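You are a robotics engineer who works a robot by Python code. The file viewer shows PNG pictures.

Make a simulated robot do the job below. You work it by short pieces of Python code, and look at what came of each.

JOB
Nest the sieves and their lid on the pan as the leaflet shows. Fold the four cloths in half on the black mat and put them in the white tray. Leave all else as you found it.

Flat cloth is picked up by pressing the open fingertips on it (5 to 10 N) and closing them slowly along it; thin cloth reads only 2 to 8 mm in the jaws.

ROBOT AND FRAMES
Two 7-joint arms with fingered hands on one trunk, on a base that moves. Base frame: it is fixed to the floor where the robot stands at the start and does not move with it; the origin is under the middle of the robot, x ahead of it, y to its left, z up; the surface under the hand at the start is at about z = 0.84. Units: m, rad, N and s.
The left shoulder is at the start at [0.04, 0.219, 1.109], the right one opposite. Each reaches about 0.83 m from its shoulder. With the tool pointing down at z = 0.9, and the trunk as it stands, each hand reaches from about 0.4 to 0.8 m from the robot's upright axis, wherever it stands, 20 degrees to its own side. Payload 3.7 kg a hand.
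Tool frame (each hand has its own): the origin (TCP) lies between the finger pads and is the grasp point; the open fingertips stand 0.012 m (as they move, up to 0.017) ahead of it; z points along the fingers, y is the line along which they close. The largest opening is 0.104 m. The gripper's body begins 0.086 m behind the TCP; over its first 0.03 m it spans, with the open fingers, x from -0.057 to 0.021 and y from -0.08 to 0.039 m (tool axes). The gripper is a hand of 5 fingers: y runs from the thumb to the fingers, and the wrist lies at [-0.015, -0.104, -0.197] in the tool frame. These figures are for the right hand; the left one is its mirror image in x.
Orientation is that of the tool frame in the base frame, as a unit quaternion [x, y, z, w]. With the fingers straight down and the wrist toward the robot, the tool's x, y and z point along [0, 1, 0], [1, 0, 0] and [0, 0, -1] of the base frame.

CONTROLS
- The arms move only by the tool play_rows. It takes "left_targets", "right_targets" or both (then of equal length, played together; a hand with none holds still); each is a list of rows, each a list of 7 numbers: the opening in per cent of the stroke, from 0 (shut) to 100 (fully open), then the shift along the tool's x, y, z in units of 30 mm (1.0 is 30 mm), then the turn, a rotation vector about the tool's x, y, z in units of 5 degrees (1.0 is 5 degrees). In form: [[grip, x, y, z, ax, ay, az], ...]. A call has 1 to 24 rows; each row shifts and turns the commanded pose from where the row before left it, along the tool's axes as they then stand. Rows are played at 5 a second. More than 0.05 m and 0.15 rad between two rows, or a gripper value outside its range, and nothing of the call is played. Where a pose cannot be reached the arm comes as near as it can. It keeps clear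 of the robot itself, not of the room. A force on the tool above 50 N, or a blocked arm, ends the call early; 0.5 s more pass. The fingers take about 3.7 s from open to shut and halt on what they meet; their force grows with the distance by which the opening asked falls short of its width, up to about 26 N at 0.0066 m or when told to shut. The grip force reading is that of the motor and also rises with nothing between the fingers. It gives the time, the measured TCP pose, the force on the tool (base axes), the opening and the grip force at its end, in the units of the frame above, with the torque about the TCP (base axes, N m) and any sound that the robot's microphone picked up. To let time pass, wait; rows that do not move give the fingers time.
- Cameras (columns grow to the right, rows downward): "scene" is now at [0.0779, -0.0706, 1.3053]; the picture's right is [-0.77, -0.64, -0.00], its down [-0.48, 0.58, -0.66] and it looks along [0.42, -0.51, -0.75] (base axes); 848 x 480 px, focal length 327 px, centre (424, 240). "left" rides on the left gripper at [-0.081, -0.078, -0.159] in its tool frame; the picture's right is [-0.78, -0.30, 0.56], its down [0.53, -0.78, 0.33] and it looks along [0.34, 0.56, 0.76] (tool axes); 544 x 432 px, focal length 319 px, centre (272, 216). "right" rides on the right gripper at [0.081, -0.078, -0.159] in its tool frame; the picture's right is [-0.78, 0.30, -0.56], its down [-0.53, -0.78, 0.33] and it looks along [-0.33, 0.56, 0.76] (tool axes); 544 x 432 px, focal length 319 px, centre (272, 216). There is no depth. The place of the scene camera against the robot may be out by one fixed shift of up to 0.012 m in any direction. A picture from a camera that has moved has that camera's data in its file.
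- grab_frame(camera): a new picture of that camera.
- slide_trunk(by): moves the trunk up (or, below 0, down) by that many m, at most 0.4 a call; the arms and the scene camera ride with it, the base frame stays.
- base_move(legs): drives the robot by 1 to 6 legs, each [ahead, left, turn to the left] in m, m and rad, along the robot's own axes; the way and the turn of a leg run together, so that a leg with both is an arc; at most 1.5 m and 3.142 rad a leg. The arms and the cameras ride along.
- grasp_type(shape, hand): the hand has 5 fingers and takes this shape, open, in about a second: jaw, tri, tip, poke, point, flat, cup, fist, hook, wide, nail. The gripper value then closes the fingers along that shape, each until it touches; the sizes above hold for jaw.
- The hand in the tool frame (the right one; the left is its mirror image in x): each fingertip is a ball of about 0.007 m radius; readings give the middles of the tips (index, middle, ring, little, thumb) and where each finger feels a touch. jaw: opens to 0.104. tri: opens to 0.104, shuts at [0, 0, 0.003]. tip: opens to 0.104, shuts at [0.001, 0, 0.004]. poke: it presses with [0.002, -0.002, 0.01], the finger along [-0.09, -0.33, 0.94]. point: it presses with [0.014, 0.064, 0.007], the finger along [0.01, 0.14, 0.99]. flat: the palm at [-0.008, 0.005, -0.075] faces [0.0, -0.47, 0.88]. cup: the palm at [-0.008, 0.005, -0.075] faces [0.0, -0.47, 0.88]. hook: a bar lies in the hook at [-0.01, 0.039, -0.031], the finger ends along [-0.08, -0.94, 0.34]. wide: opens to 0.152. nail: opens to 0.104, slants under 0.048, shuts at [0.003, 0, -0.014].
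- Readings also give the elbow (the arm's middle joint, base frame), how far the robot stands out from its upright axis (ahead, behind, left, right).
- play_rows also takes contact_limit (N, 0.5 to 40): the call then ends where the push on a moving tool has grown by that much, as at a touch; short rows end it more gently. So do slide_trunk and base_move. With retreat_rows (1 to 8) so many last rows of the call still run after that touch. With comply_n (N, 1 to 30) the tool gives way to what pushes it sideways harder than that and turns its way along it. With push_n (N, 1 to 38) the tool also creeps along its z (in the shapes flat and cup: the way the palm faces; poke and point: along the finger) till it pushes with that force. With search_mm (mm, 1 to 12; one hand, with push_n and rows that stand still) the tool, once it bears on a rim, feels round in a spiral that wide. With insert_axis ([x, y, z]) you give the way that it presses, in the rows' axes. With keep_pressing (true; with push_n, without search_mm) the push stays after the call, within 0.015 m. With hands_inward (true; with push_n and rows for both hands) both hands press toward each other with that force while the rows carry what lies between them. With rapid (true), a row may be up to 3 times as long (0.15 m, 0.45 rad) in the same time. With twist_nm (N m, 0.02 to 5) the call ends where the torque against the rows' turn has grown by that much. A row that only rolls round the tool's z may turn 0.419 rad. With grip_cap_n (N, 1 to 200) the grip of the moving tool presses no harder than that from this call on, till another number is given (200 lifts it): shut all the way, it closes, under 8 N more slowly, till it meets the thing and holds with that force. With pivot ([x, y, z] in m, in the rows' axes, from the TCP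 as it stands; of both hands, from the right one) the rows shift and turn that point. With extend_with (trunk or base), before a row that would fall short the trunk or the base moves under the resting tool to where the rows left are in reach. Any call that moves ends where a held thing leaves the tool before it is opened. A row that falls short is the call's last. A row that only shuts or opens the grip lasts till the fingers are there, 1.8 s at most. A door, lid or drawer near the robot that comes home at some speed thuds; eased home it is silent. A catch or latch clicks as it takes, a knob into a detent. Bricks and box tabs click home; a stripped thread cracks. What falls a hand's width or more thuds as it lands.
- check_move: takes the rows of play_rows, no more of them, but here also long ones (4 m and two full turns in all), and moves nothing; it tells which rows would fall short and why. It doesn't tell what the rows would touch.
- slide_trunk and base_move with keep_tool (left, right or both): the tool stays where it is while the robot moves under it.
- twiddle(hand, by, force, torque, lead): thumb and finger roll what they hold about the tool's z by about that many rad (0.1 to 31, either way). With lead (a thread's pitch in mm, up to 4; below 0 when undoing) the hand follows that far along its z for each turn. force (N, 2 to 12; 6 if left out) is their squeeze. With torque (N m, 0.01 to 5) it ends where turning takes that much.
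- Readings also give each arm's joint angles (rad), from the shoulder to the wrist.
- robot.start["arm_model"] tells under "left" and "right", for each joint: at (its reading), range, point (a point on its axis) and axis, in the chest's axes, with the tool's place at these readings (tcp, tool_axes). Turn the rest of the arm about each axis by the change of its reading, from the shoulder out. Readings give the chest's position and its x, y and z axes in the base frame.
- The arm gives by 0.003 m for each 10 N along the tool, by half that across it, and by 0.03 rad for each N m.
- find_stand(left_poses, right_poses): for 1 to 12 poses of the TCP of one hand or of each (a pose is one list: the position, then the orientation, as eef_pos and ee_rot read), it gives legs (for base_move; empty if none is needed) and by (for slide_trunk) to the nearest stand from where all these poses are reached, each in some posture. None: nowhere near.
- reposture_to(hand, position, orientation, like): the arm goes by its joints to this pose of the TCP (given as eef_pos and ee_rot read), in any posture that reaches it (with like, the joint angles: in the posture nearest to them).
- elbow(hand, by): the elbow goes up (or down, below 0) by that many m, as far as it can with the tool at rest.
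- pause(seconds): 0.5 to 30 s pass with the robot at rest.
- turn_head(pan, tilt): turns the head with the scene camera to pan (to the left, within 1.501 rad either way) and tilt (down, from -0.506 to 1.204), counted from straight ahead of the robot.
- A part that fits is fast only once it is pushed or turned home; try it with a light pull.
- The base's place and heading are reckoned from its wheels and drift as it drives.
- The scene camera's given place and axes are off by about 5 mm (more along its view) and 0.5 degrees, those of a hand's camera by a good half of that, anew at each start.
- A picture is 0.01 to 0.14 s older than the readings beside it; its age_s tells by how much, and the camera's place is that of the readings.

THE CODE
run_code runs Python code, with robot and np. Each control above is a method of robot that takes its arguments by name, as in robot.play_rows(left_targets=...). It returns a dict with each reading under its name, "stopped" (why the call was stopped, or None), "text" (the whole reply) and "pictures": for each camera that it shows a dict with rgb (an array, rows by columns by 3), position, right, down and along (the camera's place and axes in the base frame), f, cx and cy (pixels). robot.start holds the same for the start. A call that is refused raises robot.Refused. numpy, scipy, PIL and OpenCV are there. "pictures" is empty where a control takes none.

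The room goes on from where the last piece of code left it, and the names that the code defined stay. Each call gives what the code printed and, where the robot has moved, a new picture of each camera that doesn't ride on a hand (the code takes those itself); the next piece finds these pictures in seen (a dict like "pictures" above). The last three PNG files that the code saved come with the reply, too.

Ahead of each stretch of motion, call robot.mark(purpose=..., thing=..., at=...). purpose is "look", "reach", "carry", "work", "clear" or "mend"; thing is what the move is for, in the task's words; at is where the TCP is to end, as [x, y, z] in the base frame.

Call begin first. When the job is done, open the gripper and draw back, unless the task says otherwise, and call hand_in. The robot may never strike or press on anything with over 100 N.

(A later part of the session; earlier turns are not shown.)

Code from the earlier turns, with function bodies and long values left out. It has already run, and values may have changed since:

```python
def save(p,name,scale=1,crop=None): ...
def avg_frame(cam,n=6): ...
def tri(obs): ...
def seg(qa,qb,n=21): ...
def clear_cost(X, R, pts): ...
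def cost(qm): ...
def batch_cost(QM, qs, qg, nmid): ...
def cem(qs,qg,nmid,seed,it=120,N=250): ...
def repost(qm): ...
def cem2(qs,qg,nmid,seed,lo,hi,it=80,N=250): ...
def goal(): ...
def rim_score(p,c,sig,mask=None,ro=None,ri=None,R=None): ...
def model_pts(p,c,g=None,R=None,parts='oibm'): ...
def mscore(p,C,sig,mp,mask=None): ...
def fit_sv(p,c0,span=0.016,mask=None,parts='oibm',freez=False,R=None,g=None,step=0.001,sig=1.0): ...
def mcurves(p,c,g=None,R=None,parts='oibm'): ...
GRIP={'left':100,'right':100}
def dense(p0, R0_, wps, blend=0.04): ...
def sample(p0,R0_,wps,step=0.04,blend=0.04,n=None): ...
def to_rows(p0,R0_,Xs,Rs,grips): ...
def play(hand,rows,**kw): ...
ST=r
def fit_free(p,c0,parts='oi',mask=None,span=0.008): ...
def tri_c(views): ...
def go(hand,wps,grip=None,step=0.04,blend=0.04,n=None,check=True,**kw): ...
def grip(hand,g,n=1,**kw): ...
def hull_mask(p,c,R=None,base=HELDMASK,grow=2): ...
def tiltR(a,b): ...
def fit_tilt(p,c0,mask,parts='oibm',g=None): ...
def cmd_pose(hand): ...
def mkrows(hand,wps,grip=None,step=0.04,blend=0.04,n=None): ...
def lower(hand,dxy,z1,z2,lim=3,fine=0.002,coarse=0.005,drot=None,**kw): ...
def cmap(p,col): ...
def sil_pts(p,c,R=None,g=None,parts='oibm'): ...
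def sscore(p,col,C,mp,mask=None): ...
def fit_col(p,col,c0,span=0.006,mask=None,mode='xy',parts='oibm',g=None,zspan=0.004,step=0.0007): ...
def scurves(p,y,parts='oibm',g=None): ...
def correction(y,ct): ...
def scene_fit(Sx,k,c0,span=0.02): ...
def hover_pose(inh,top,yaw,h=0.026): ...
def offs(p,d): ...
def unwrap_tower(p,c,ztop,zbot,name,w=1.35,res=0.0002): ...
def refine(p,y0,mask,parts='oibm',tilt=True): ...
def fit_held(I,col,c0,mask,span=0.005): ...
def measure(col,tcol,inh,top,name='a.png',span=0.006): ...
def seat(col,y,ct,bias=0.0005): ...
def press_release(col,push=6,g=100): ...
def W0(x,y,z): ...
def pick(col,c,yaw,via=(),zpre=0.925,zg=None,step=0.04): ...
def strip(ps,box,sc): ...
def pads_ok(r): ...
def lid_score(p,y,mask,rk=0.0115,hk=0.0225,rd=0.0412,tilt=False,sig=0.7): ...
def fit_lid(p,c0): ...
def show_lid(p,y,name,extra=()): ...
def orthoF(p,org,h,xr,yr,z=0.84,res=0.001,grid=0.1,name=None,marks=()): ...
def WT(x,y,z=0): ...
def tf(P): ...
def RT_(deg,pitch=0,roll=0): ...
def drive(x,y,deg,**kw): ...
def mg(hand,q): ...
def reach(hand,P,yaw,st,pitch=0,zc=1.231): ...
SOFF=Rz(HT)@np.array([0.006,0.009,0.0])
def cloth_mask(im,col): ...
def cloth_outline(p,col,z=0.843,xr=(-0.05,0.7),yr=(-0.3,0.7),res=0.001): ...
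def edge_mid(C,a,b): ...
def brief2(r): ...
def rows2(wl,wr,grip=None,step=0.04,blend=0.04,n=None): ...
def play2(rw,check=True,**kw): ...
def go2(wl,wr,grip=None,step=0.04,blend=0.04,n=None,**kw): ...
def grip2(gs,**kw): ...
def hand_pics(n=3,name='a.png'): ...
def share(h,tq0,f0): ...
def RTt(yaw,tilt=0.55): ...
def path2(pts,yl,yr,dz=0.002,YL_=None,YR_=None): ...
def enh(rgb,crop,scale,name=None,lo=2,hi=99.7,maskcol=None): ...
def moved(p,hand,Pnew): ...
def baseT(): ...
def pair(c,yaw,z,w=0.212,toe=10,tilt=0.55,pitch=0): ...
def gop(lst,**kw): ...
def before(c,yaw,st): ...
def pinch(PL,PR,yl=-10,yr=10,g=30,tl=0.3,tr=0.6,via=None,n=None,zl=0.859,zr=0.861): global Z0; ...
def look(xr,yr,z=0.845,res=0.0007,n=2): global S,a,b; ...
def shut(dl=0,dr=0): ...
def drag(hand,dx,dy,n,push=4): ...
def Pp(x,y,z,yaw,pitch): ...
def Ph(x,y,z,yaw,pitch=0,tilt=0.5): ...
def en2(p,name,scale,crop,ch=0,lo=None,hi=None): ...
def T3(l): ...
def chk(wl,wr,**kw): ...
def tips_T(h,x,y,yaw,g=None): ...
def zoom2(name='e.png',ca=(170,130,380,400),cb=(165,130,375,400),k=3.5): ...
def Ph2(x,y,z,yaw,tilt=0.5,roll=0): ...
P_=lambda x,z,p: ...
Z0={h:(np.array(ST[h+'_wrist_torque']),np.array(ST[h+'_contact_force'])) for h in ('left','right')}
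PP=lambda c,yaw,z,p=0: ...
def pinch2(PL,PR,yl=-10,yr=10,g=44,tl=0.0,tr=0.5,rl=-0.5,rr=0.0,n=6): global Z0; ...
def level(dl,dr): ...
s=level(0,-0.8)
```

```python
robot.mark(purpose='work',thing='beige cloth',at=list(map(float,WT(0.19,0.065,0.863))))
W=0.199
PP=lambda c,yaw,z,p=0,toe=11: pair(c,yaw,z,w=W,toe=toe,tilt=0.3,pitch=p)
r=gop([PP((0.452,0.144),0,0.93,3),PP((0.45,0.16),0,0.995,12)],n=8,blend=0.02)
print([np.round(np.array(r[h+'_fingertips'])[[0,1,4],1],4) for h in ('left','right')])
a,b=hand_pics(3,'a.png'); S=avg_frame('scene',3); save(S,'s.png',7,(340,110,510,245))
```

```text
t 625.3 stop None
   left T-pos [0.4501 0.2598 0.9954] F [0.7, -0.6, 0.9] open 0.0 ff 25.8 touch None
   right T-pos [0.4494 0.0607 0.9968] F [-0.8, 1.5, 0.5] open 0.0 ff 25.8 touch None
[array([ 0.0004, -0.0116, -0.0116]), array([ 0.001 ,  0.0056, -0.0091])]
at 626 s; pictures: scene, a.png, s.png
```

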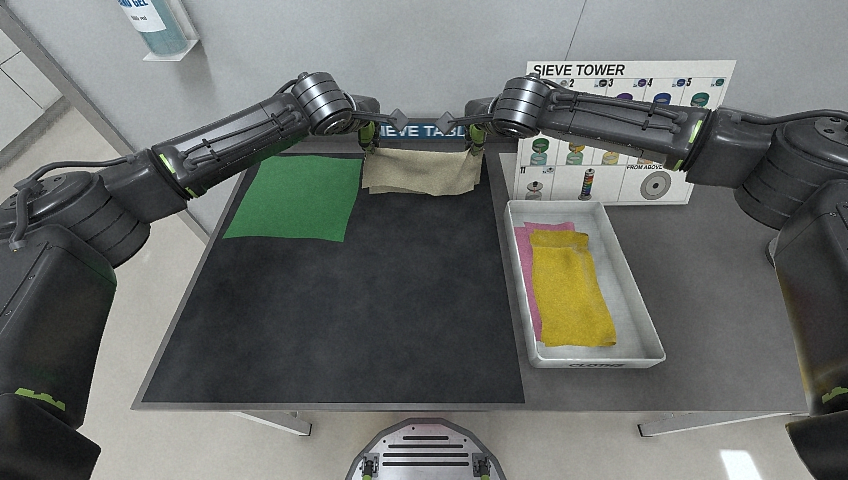

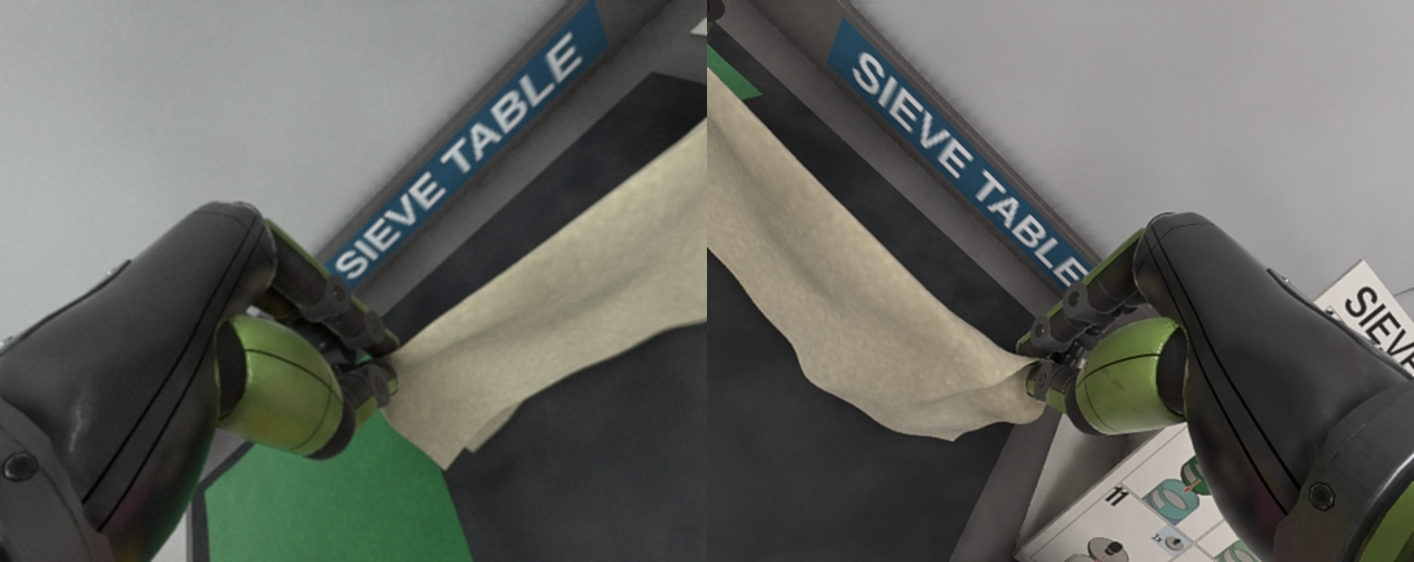

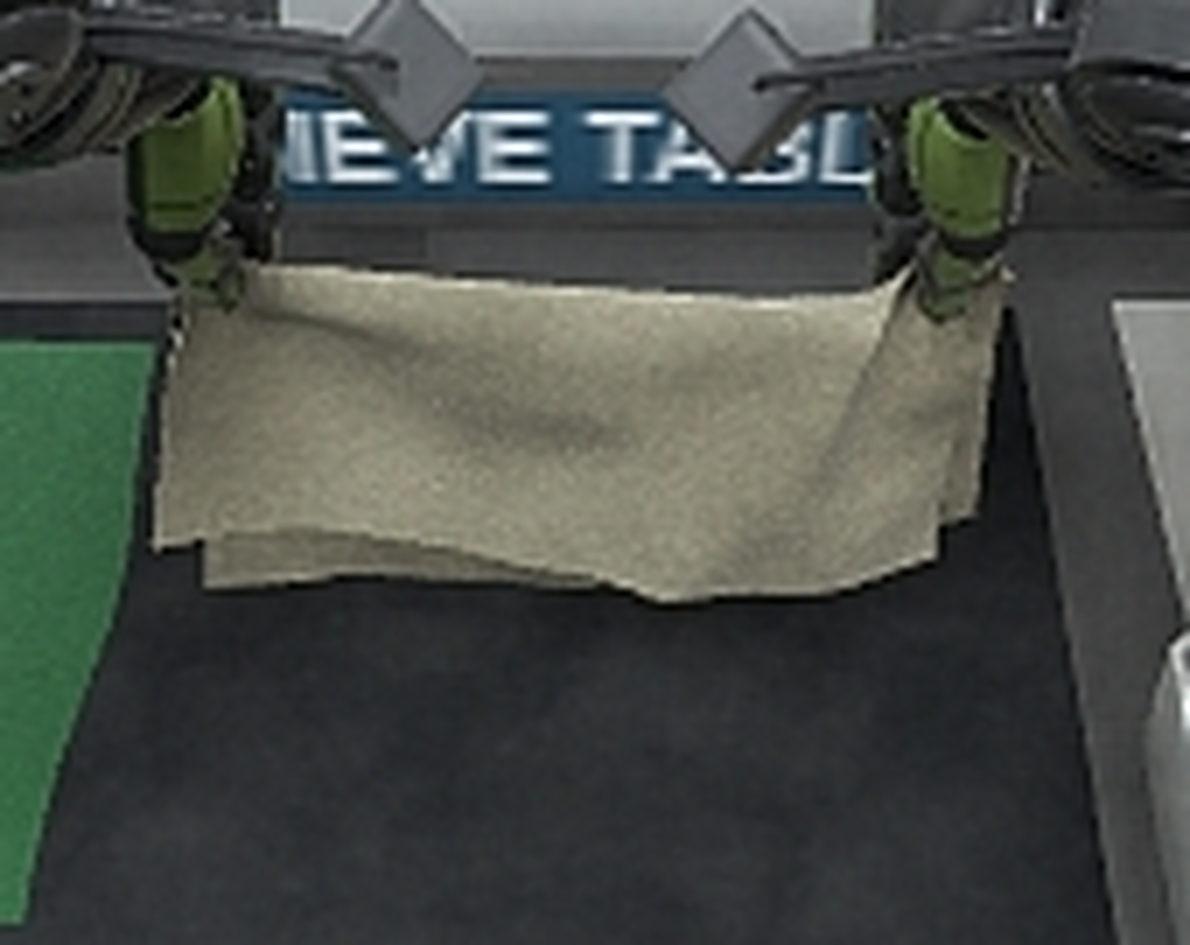

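```python
So=offs(S,SOFF)
f=lambda u,v:(So,340+u/7,110+v/7)
print('near L',tf(tri([(a,445/1.3,470/1.3),f(155,550)])).round(3))
print('far L',tf(tri([(a,472/1.3,452/1.3),f(205,588)])).round(3))
print('near R',tf(tri([(b,(952-707)/1.3,441/1.3),f(937,556)])).round(3))
print('bulge',tf(tri([(b,(806-707)/1.3,378/1.3),f(665,603)])).round(3))
```

```text
near L [0.437 0.296 0.882]
far L [0.447 0.284 0.854]
near R [0.445 0.045 0.874]
bulge [0.421 0.136 0.878]
at 626 s; pictures: none, as the robot has not moved
```

```python
yc=0.165
r=gop([PP((0.41,0.162),0,0.967,14),PP((0.31,yc),0,0.941,14),PP((0.25,yc),0,0.908,9),PP((0.205,yc),0,0.876,3),PP((0.185,yc),0,0.861,0)],n=17,blend=0.025)
look((0.12,0.36),(0.0,0.33),z=0.848,res=0.00055,n=4); save(S,'s.png',6,(330,200,520,345))
```

```text
t 630.6 stop None
   left T-pos [0.1848 0.2645 0.8614] F [0.7, -0.4, 1.6] open 0.0 ff 26.2 touch None
   right T-pos [0.1852 0.0656 0.863 ] F [-0.5, 1.7, 0.4] open 0.0 ff 26.1 touch None
at 631 s; pictures: scene, a.png, o.png, s.png
```

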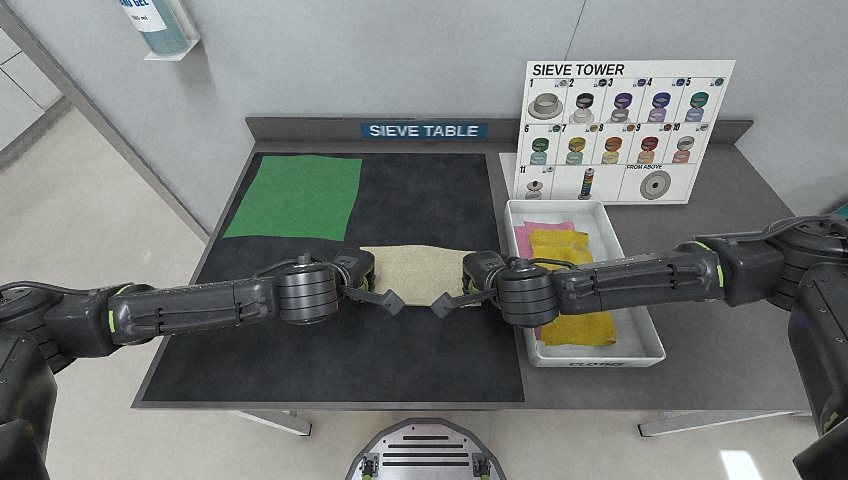

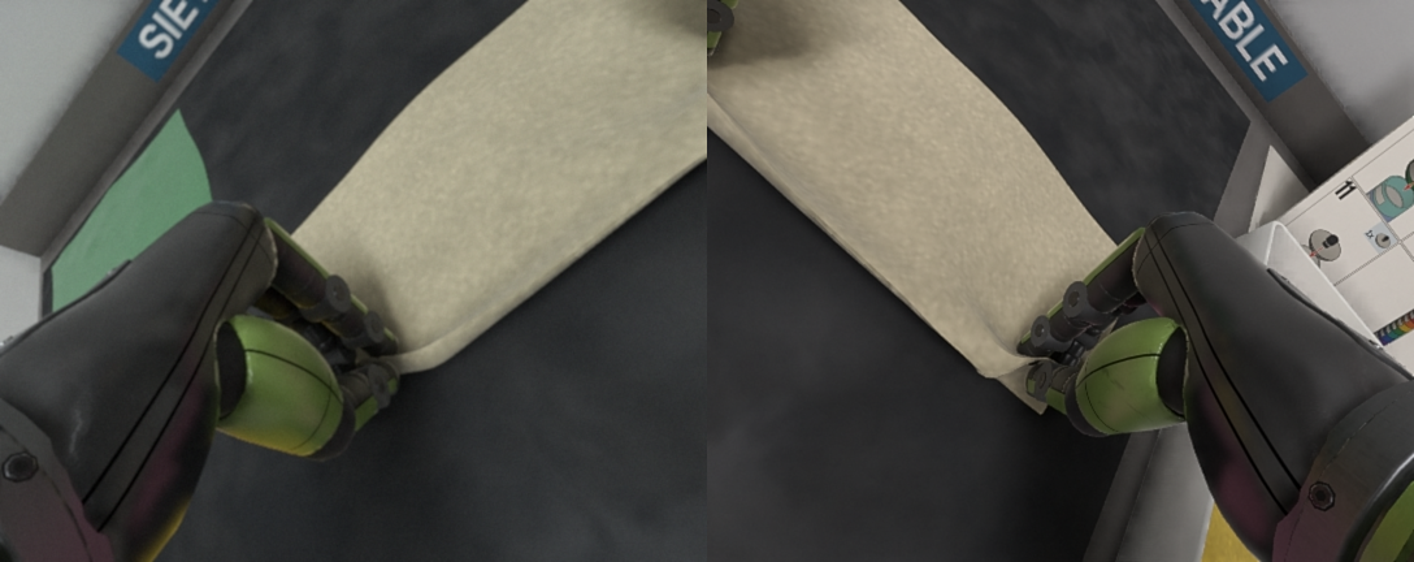

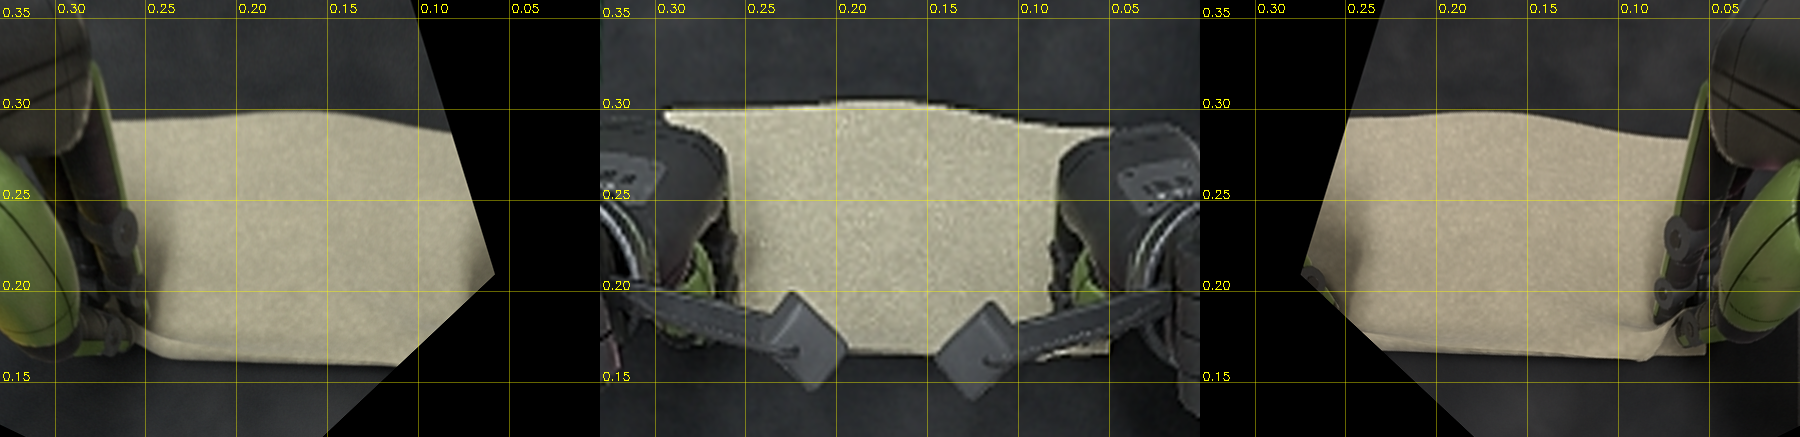

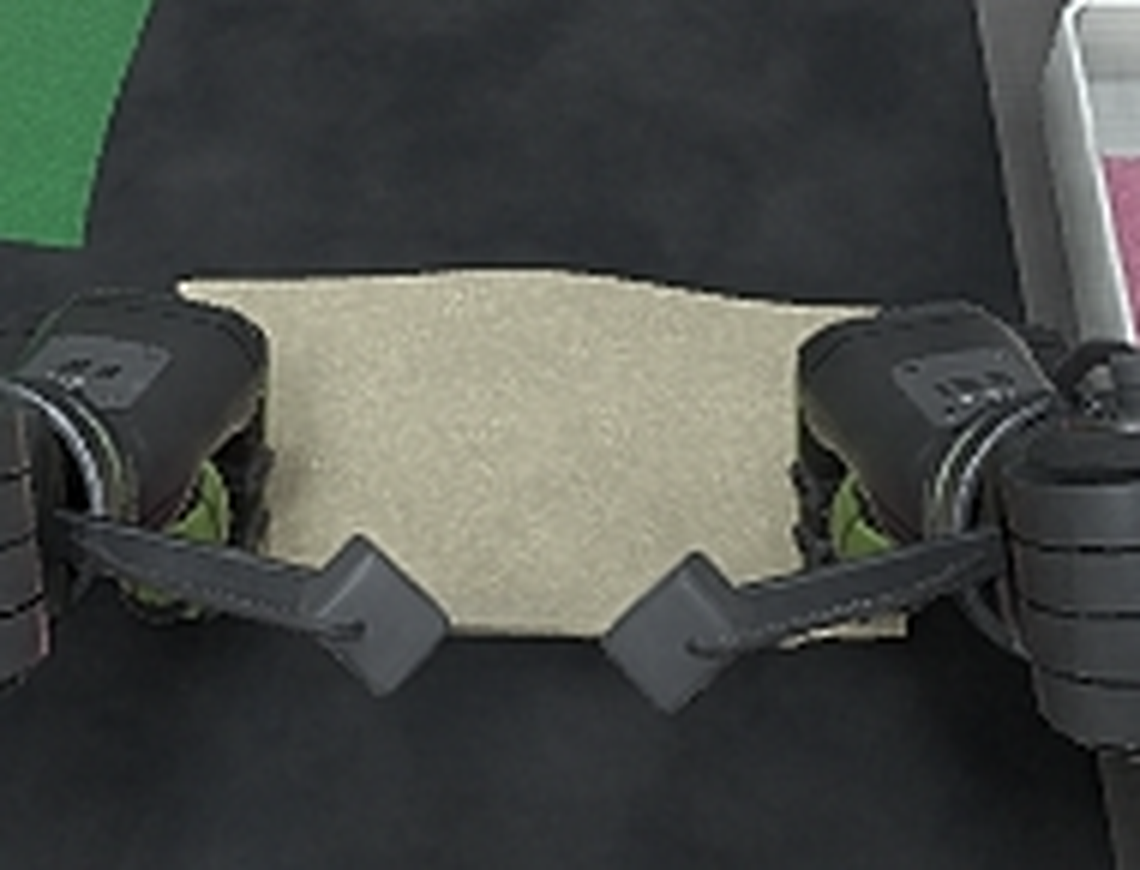

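```python
r=grip2([28])
look((0.12,0.33),(0.0,0.33),z=0.85,res=0.0005,n=4); zoom2(ca=(190,170,400,400),cb=(145,170,355,400)); save(S,'s.png',6,(330,200,520,345))
print([np.round(np.array(r[h+'_fingertips'])[[0,1,4]],4) for h in ('left','right')])
```

```text
t 632.0 stop None
   left T-pos [0.1848 0.2645 0.8612] F [0.7, -0.3, 1.2] open 0.0304 ff 0.1 touch None
   right T-pos [0.1853 0.0653 0.863 ] F [-0.7, 1.3, 0.7] open 0.0302 ff 0.1 touch None
[array([[-0.0093,  0.0216,  0.0034],
       [ 0.0091,  0.0215,  0.0033],
       [ 0.0004, -0.0226,  0.0026]]), array([[ 0.007 ,  0.0218,  0.0041],
       [-0.0077,  0.0222,  0.0036],
       [-0.0007, -0.0233,  0.0039]])]
at 632 s; pictures: scene, o.png, e.png, s.png
```

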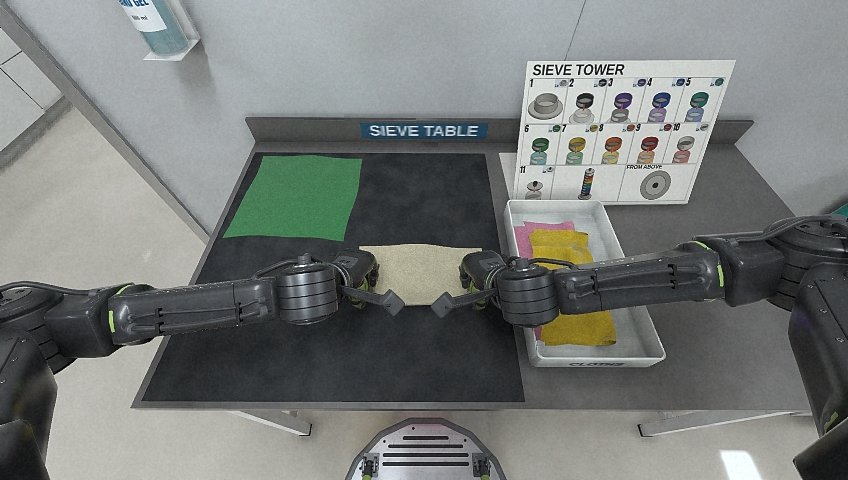

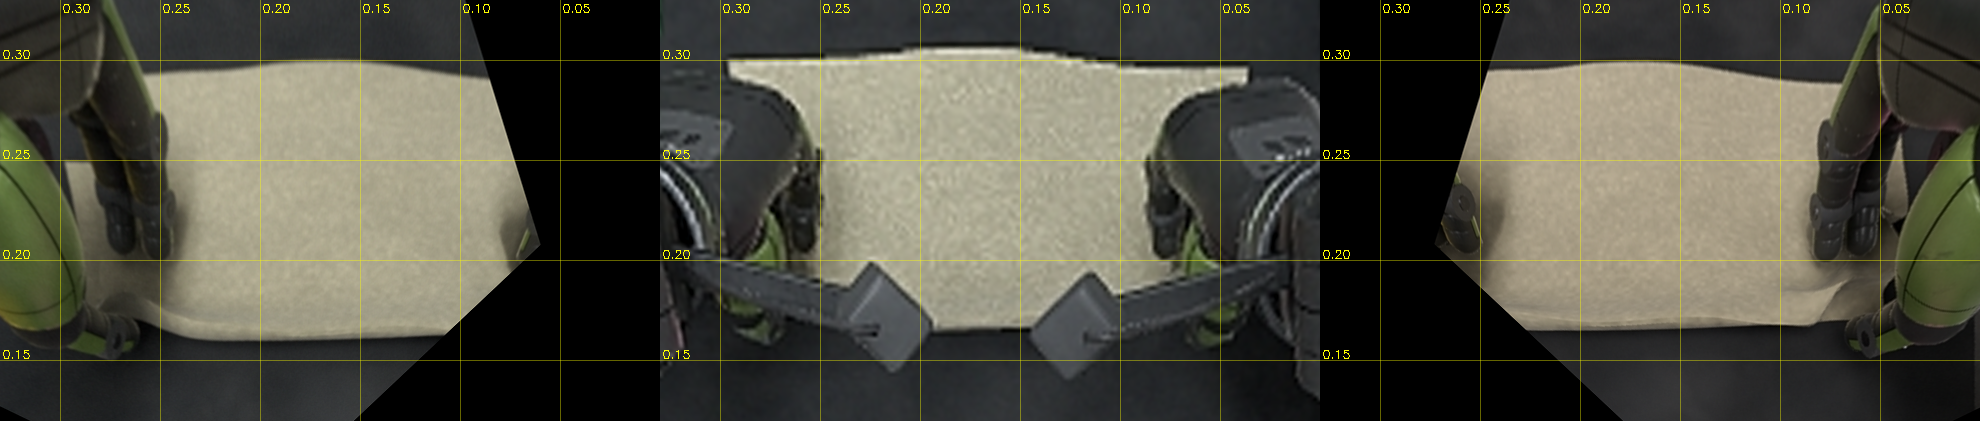

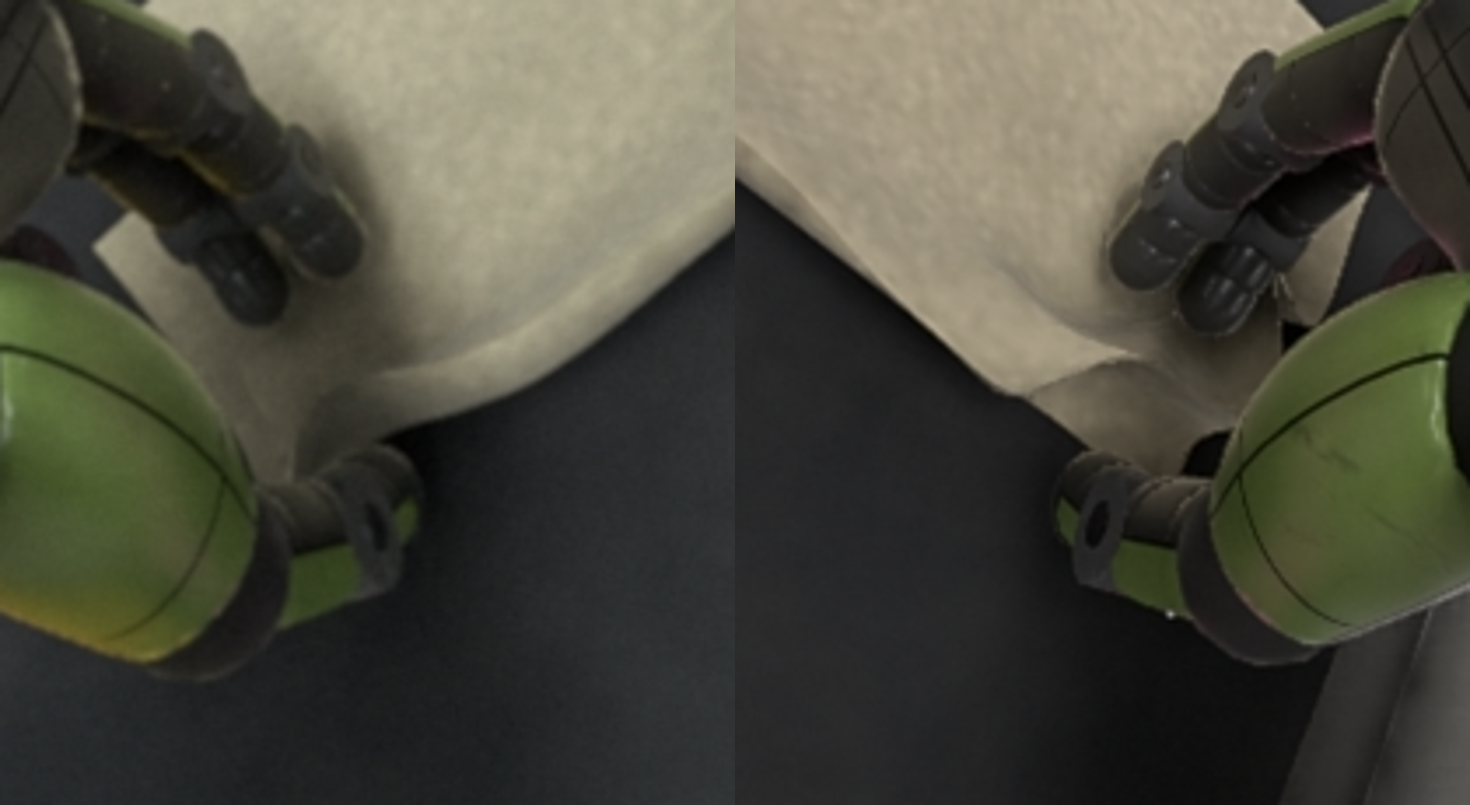

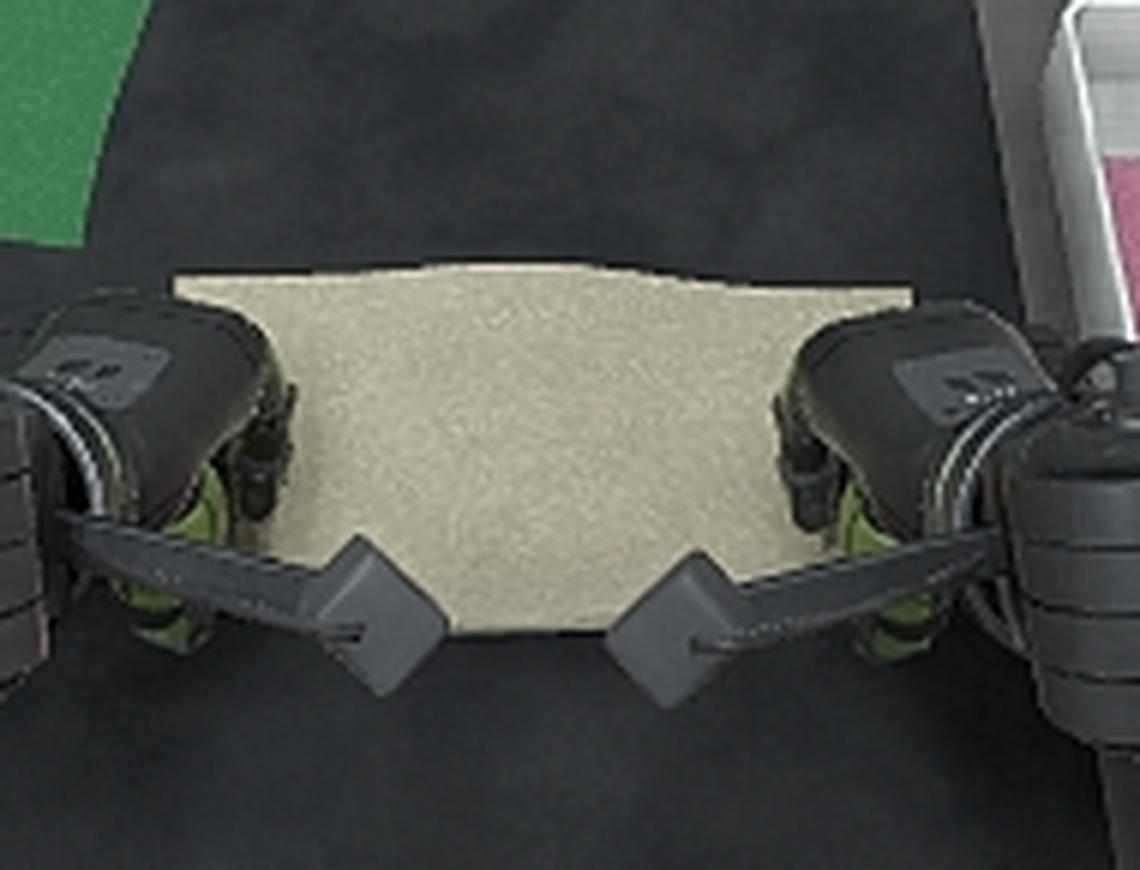

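```python
robot.mark(purpose='reach',thing='beige cloth',at=list(map(float,WT(0.174,0.067,0.858))))
r=go2([Ph2(0.178,0.264,0.858,-11,-0.5,-0.3)],[Ph2(0.174,0.066,0.860,11,-0.1,0)],n=2)
Z0={h:(np.array(ST[h+'_wrist_torque']),np.array(ST[h+'_contact_force'])) for h in ('left','right')}
r=grip2([28]*3,push_n=7); print([share(h,*Z0[h]) for h in Z0])
look((0.12,0.33),(0.0,0.33),z=0.85,res=0.0005,n=4); zoom2(ca=(190,170,400,400),cb=(145,170,355,400))
```

```text
t 632.9 stop None
   left T-pos [0.1773 0.2636 0.8584] F [0.6, -0.3, 1.0] open 0.0304 ff 0.2 touch None
   right T-pos [0.174  0.0654 0.8605] F [-0.8, 1.0, 0.8] open 0.0302 ff 0.0 touch None
t 633.7 stop None
   left T-pos [0.1782 0.2637 0.8552] F [1.2, 0.0, 6.1] open 0.0307 ff 0.0 touch [None, None, None, None, [-0.0039, -0.026, 0.0122]]
   right T-pos [0.1752 0.0659 0.8567] F [-1.0, 0.7, 6.5] open 0.0302 ff 0.0 touch [None, None, None, None, [0.0044, -0.0262, 0.0121]]
[(np.float64(5.1), array([-0.005 ,  0.0111])), (np.float64(5.7), array([-0.0085,  0.0076]))]
at 634 s; pictures: scene, a.png, o.png, e.png
```

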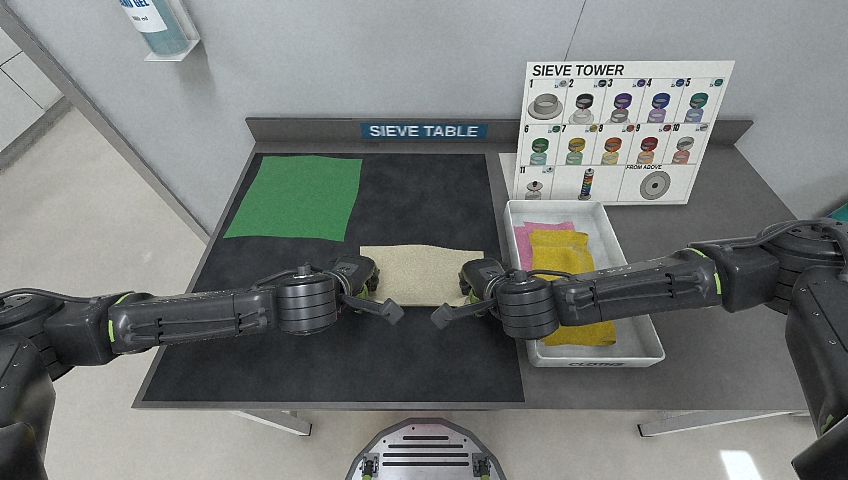

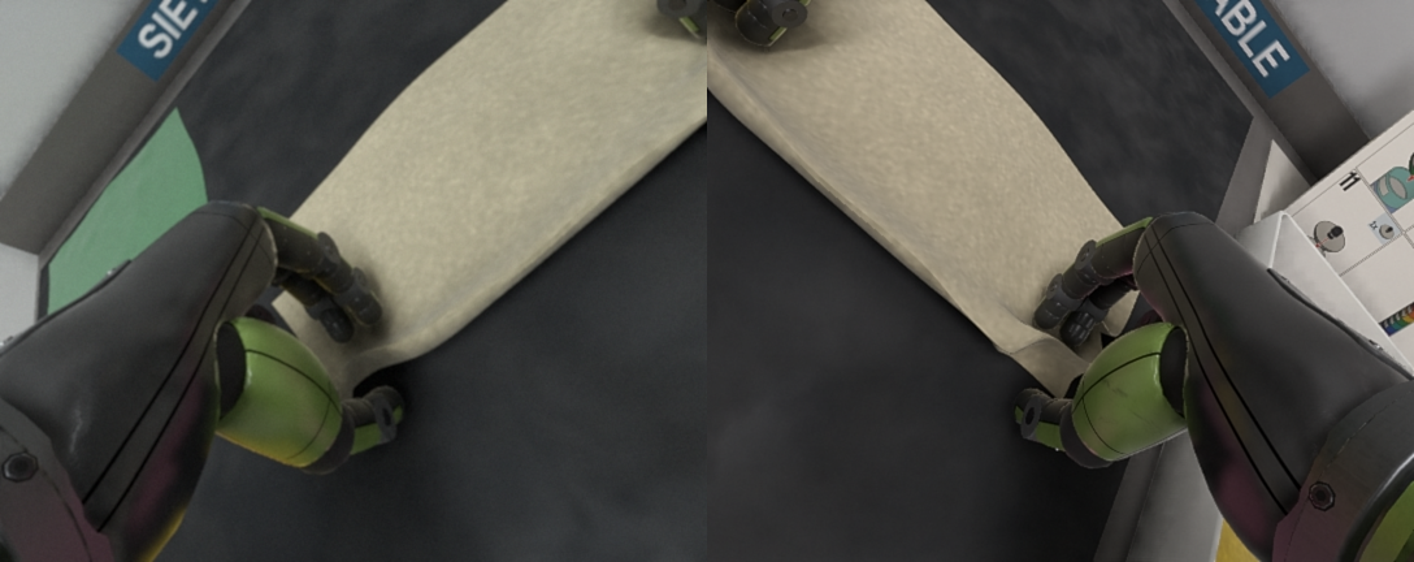

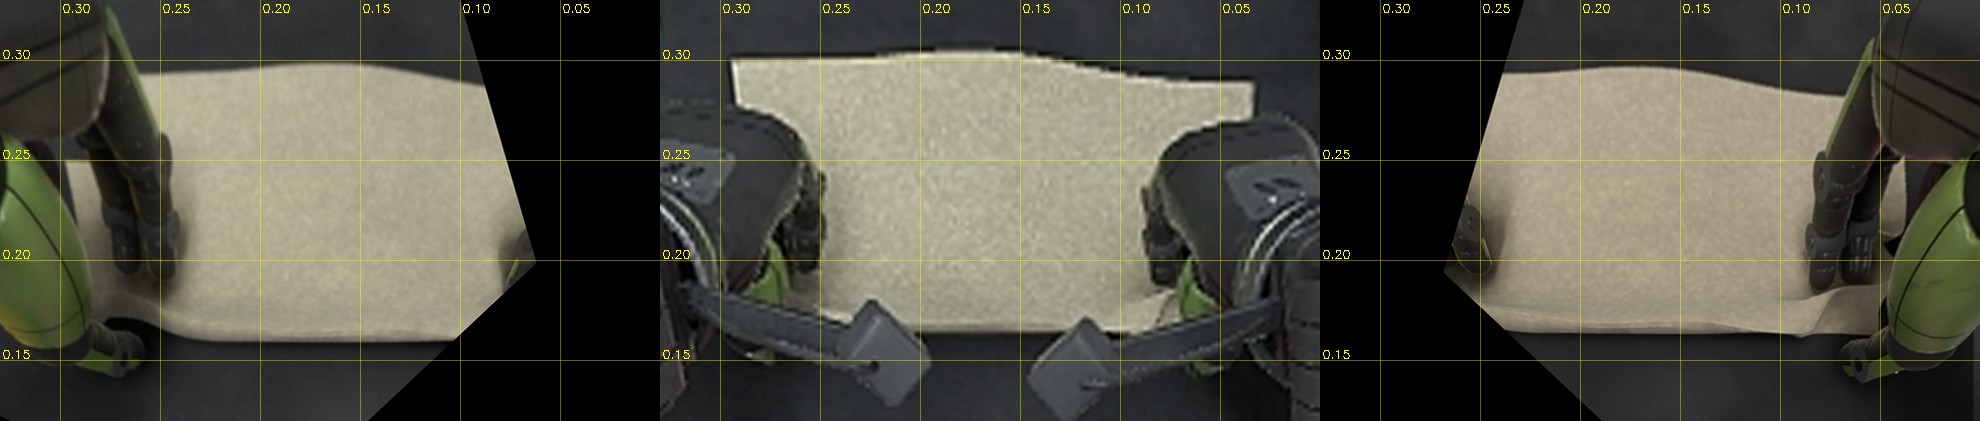

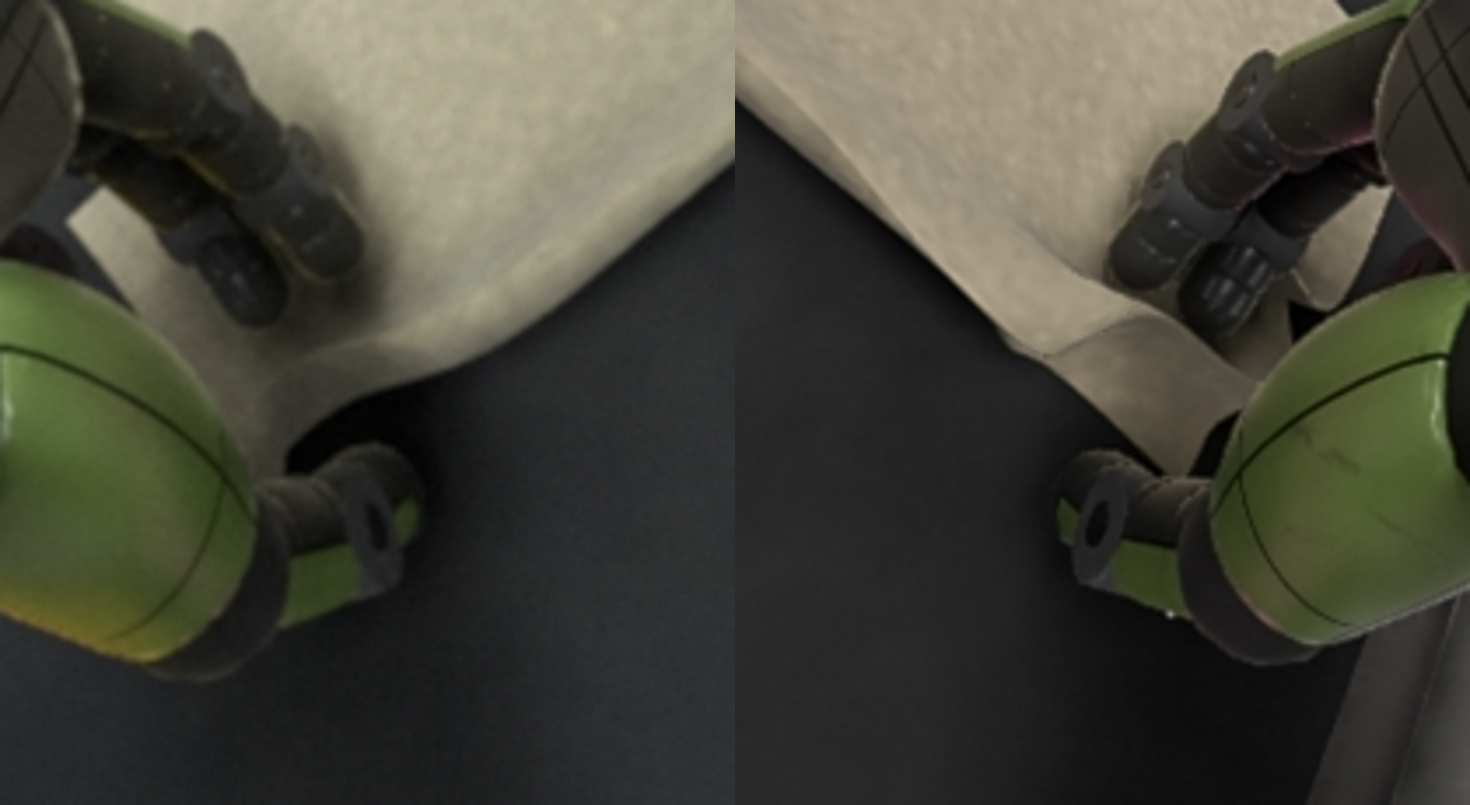

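```python
r=shut(-0.2,-0.1)
a,b=hand_pics(3,'a.png'); zoom2(ca=(190,170,400,400),cb=(145,170,355,400))
```

```text
t 636.4 stop None
   left T-pos [0.1777 0.2632 0.856 ] F [0.2, 0.3, 7.3] open 0.0 ff 25.8 touch [None, None, None, None, [-0.0031, -0.0161, 0.0131]]
   right T-pos [0.1752 0.0671 0.8577] F [-0.1, 0.6, 8.8] open 0.0 ff 26.2 touch None
[array([ 0.0028, -0.0002, -0.0121]), array([ 0.0017,  0.0038, -0.0081])]
at 636 s; pictures: scene, a.png, e.png
```

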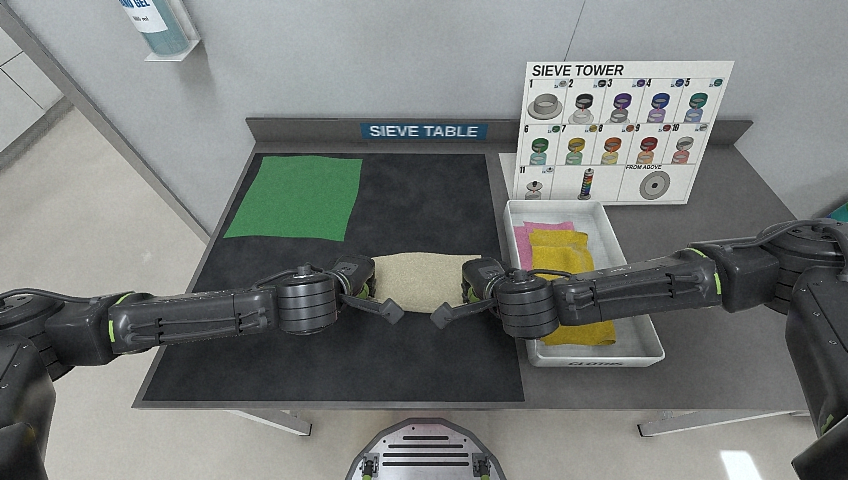

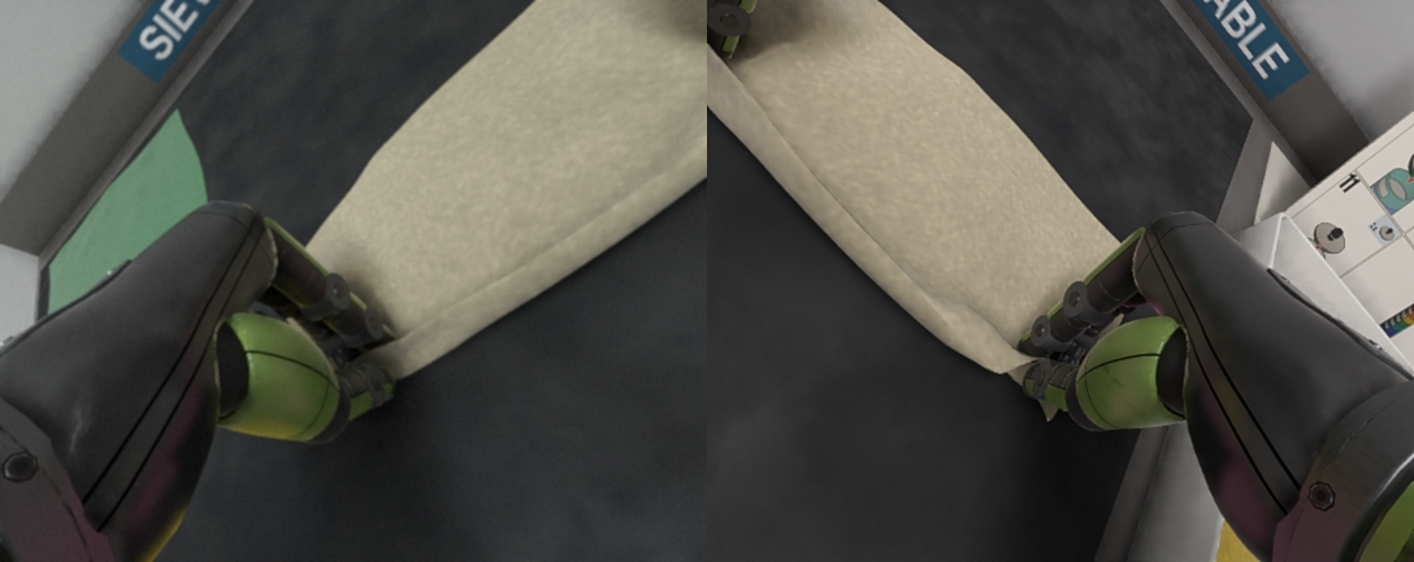

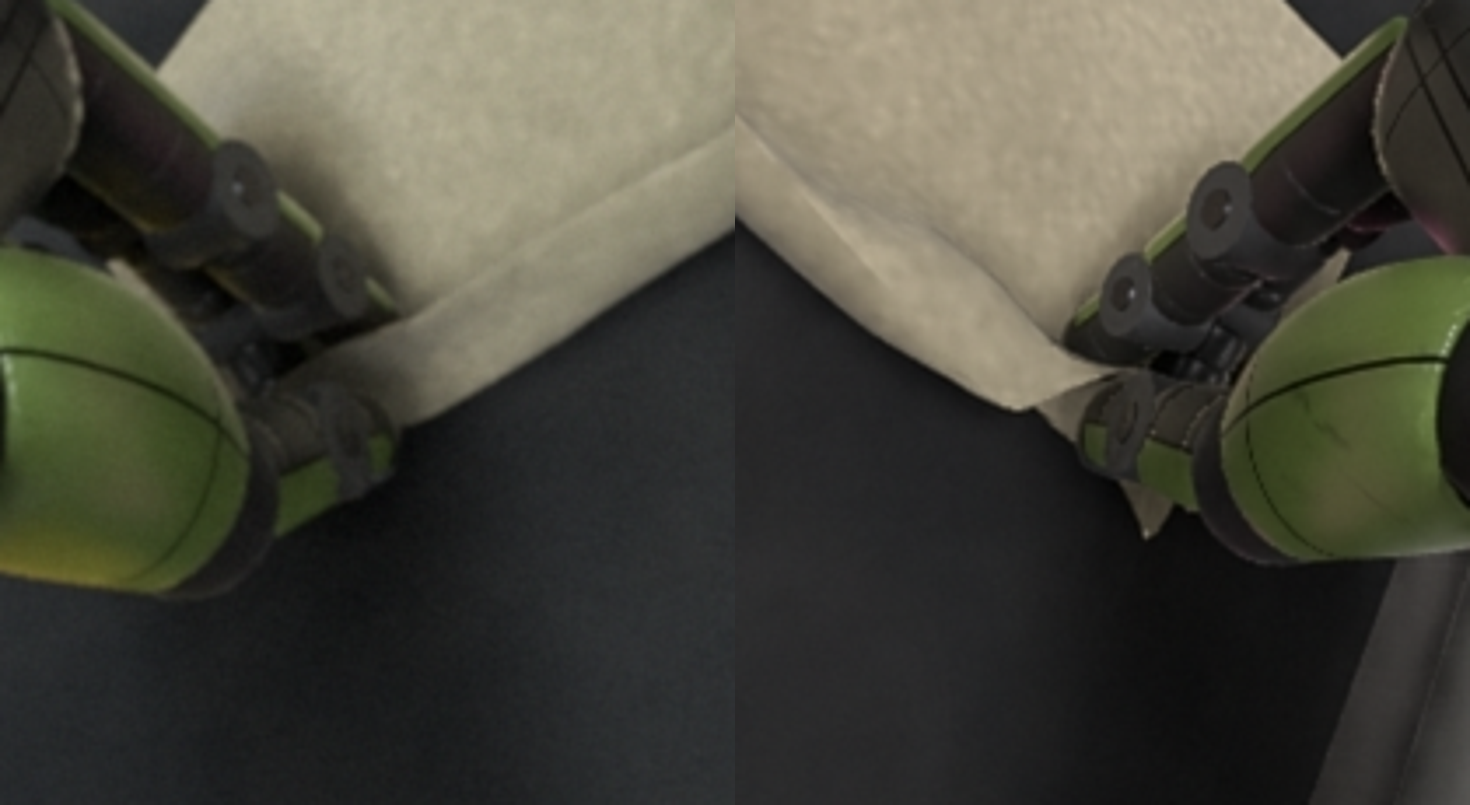

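```python
W=0.196
robot.mark(purpose='carry',thing='beige cloth',at=list(map(float,WT(0.22-W/2,-0.16,0.88))))
r=gop([PP((0.20,0.17),0,0.93),PP((0.23,0.20),-6,1.005)],n=8,blend=0.03)
print([np.round(np.array(r[h+'_fingertips'])[[0,1,4],1],4) for h in ('left','right')])
a,b=hand_pics(3,'a.png'); S=avg_frame('scene',3); save(S,'s.png',6,(310,160,510,310))
```

```text
t 638.9 stop None
   left T-pos [0.2399 0.2984 1.0051] F [0.5, -0.1, 0.7] open 0.0 ff 26.0 touch None
   right T-pos [0.2201 0.103  1.0072] F [-0.9, 1.2, 0.6] open 0.0 ff 25.9 touch None
[array([ 0.0028, -0.0002, -0.0121]), array([ 0.0017,  0.0038, -0.0081])]
at 640 s; pictures: scene, a.png, s.png
```

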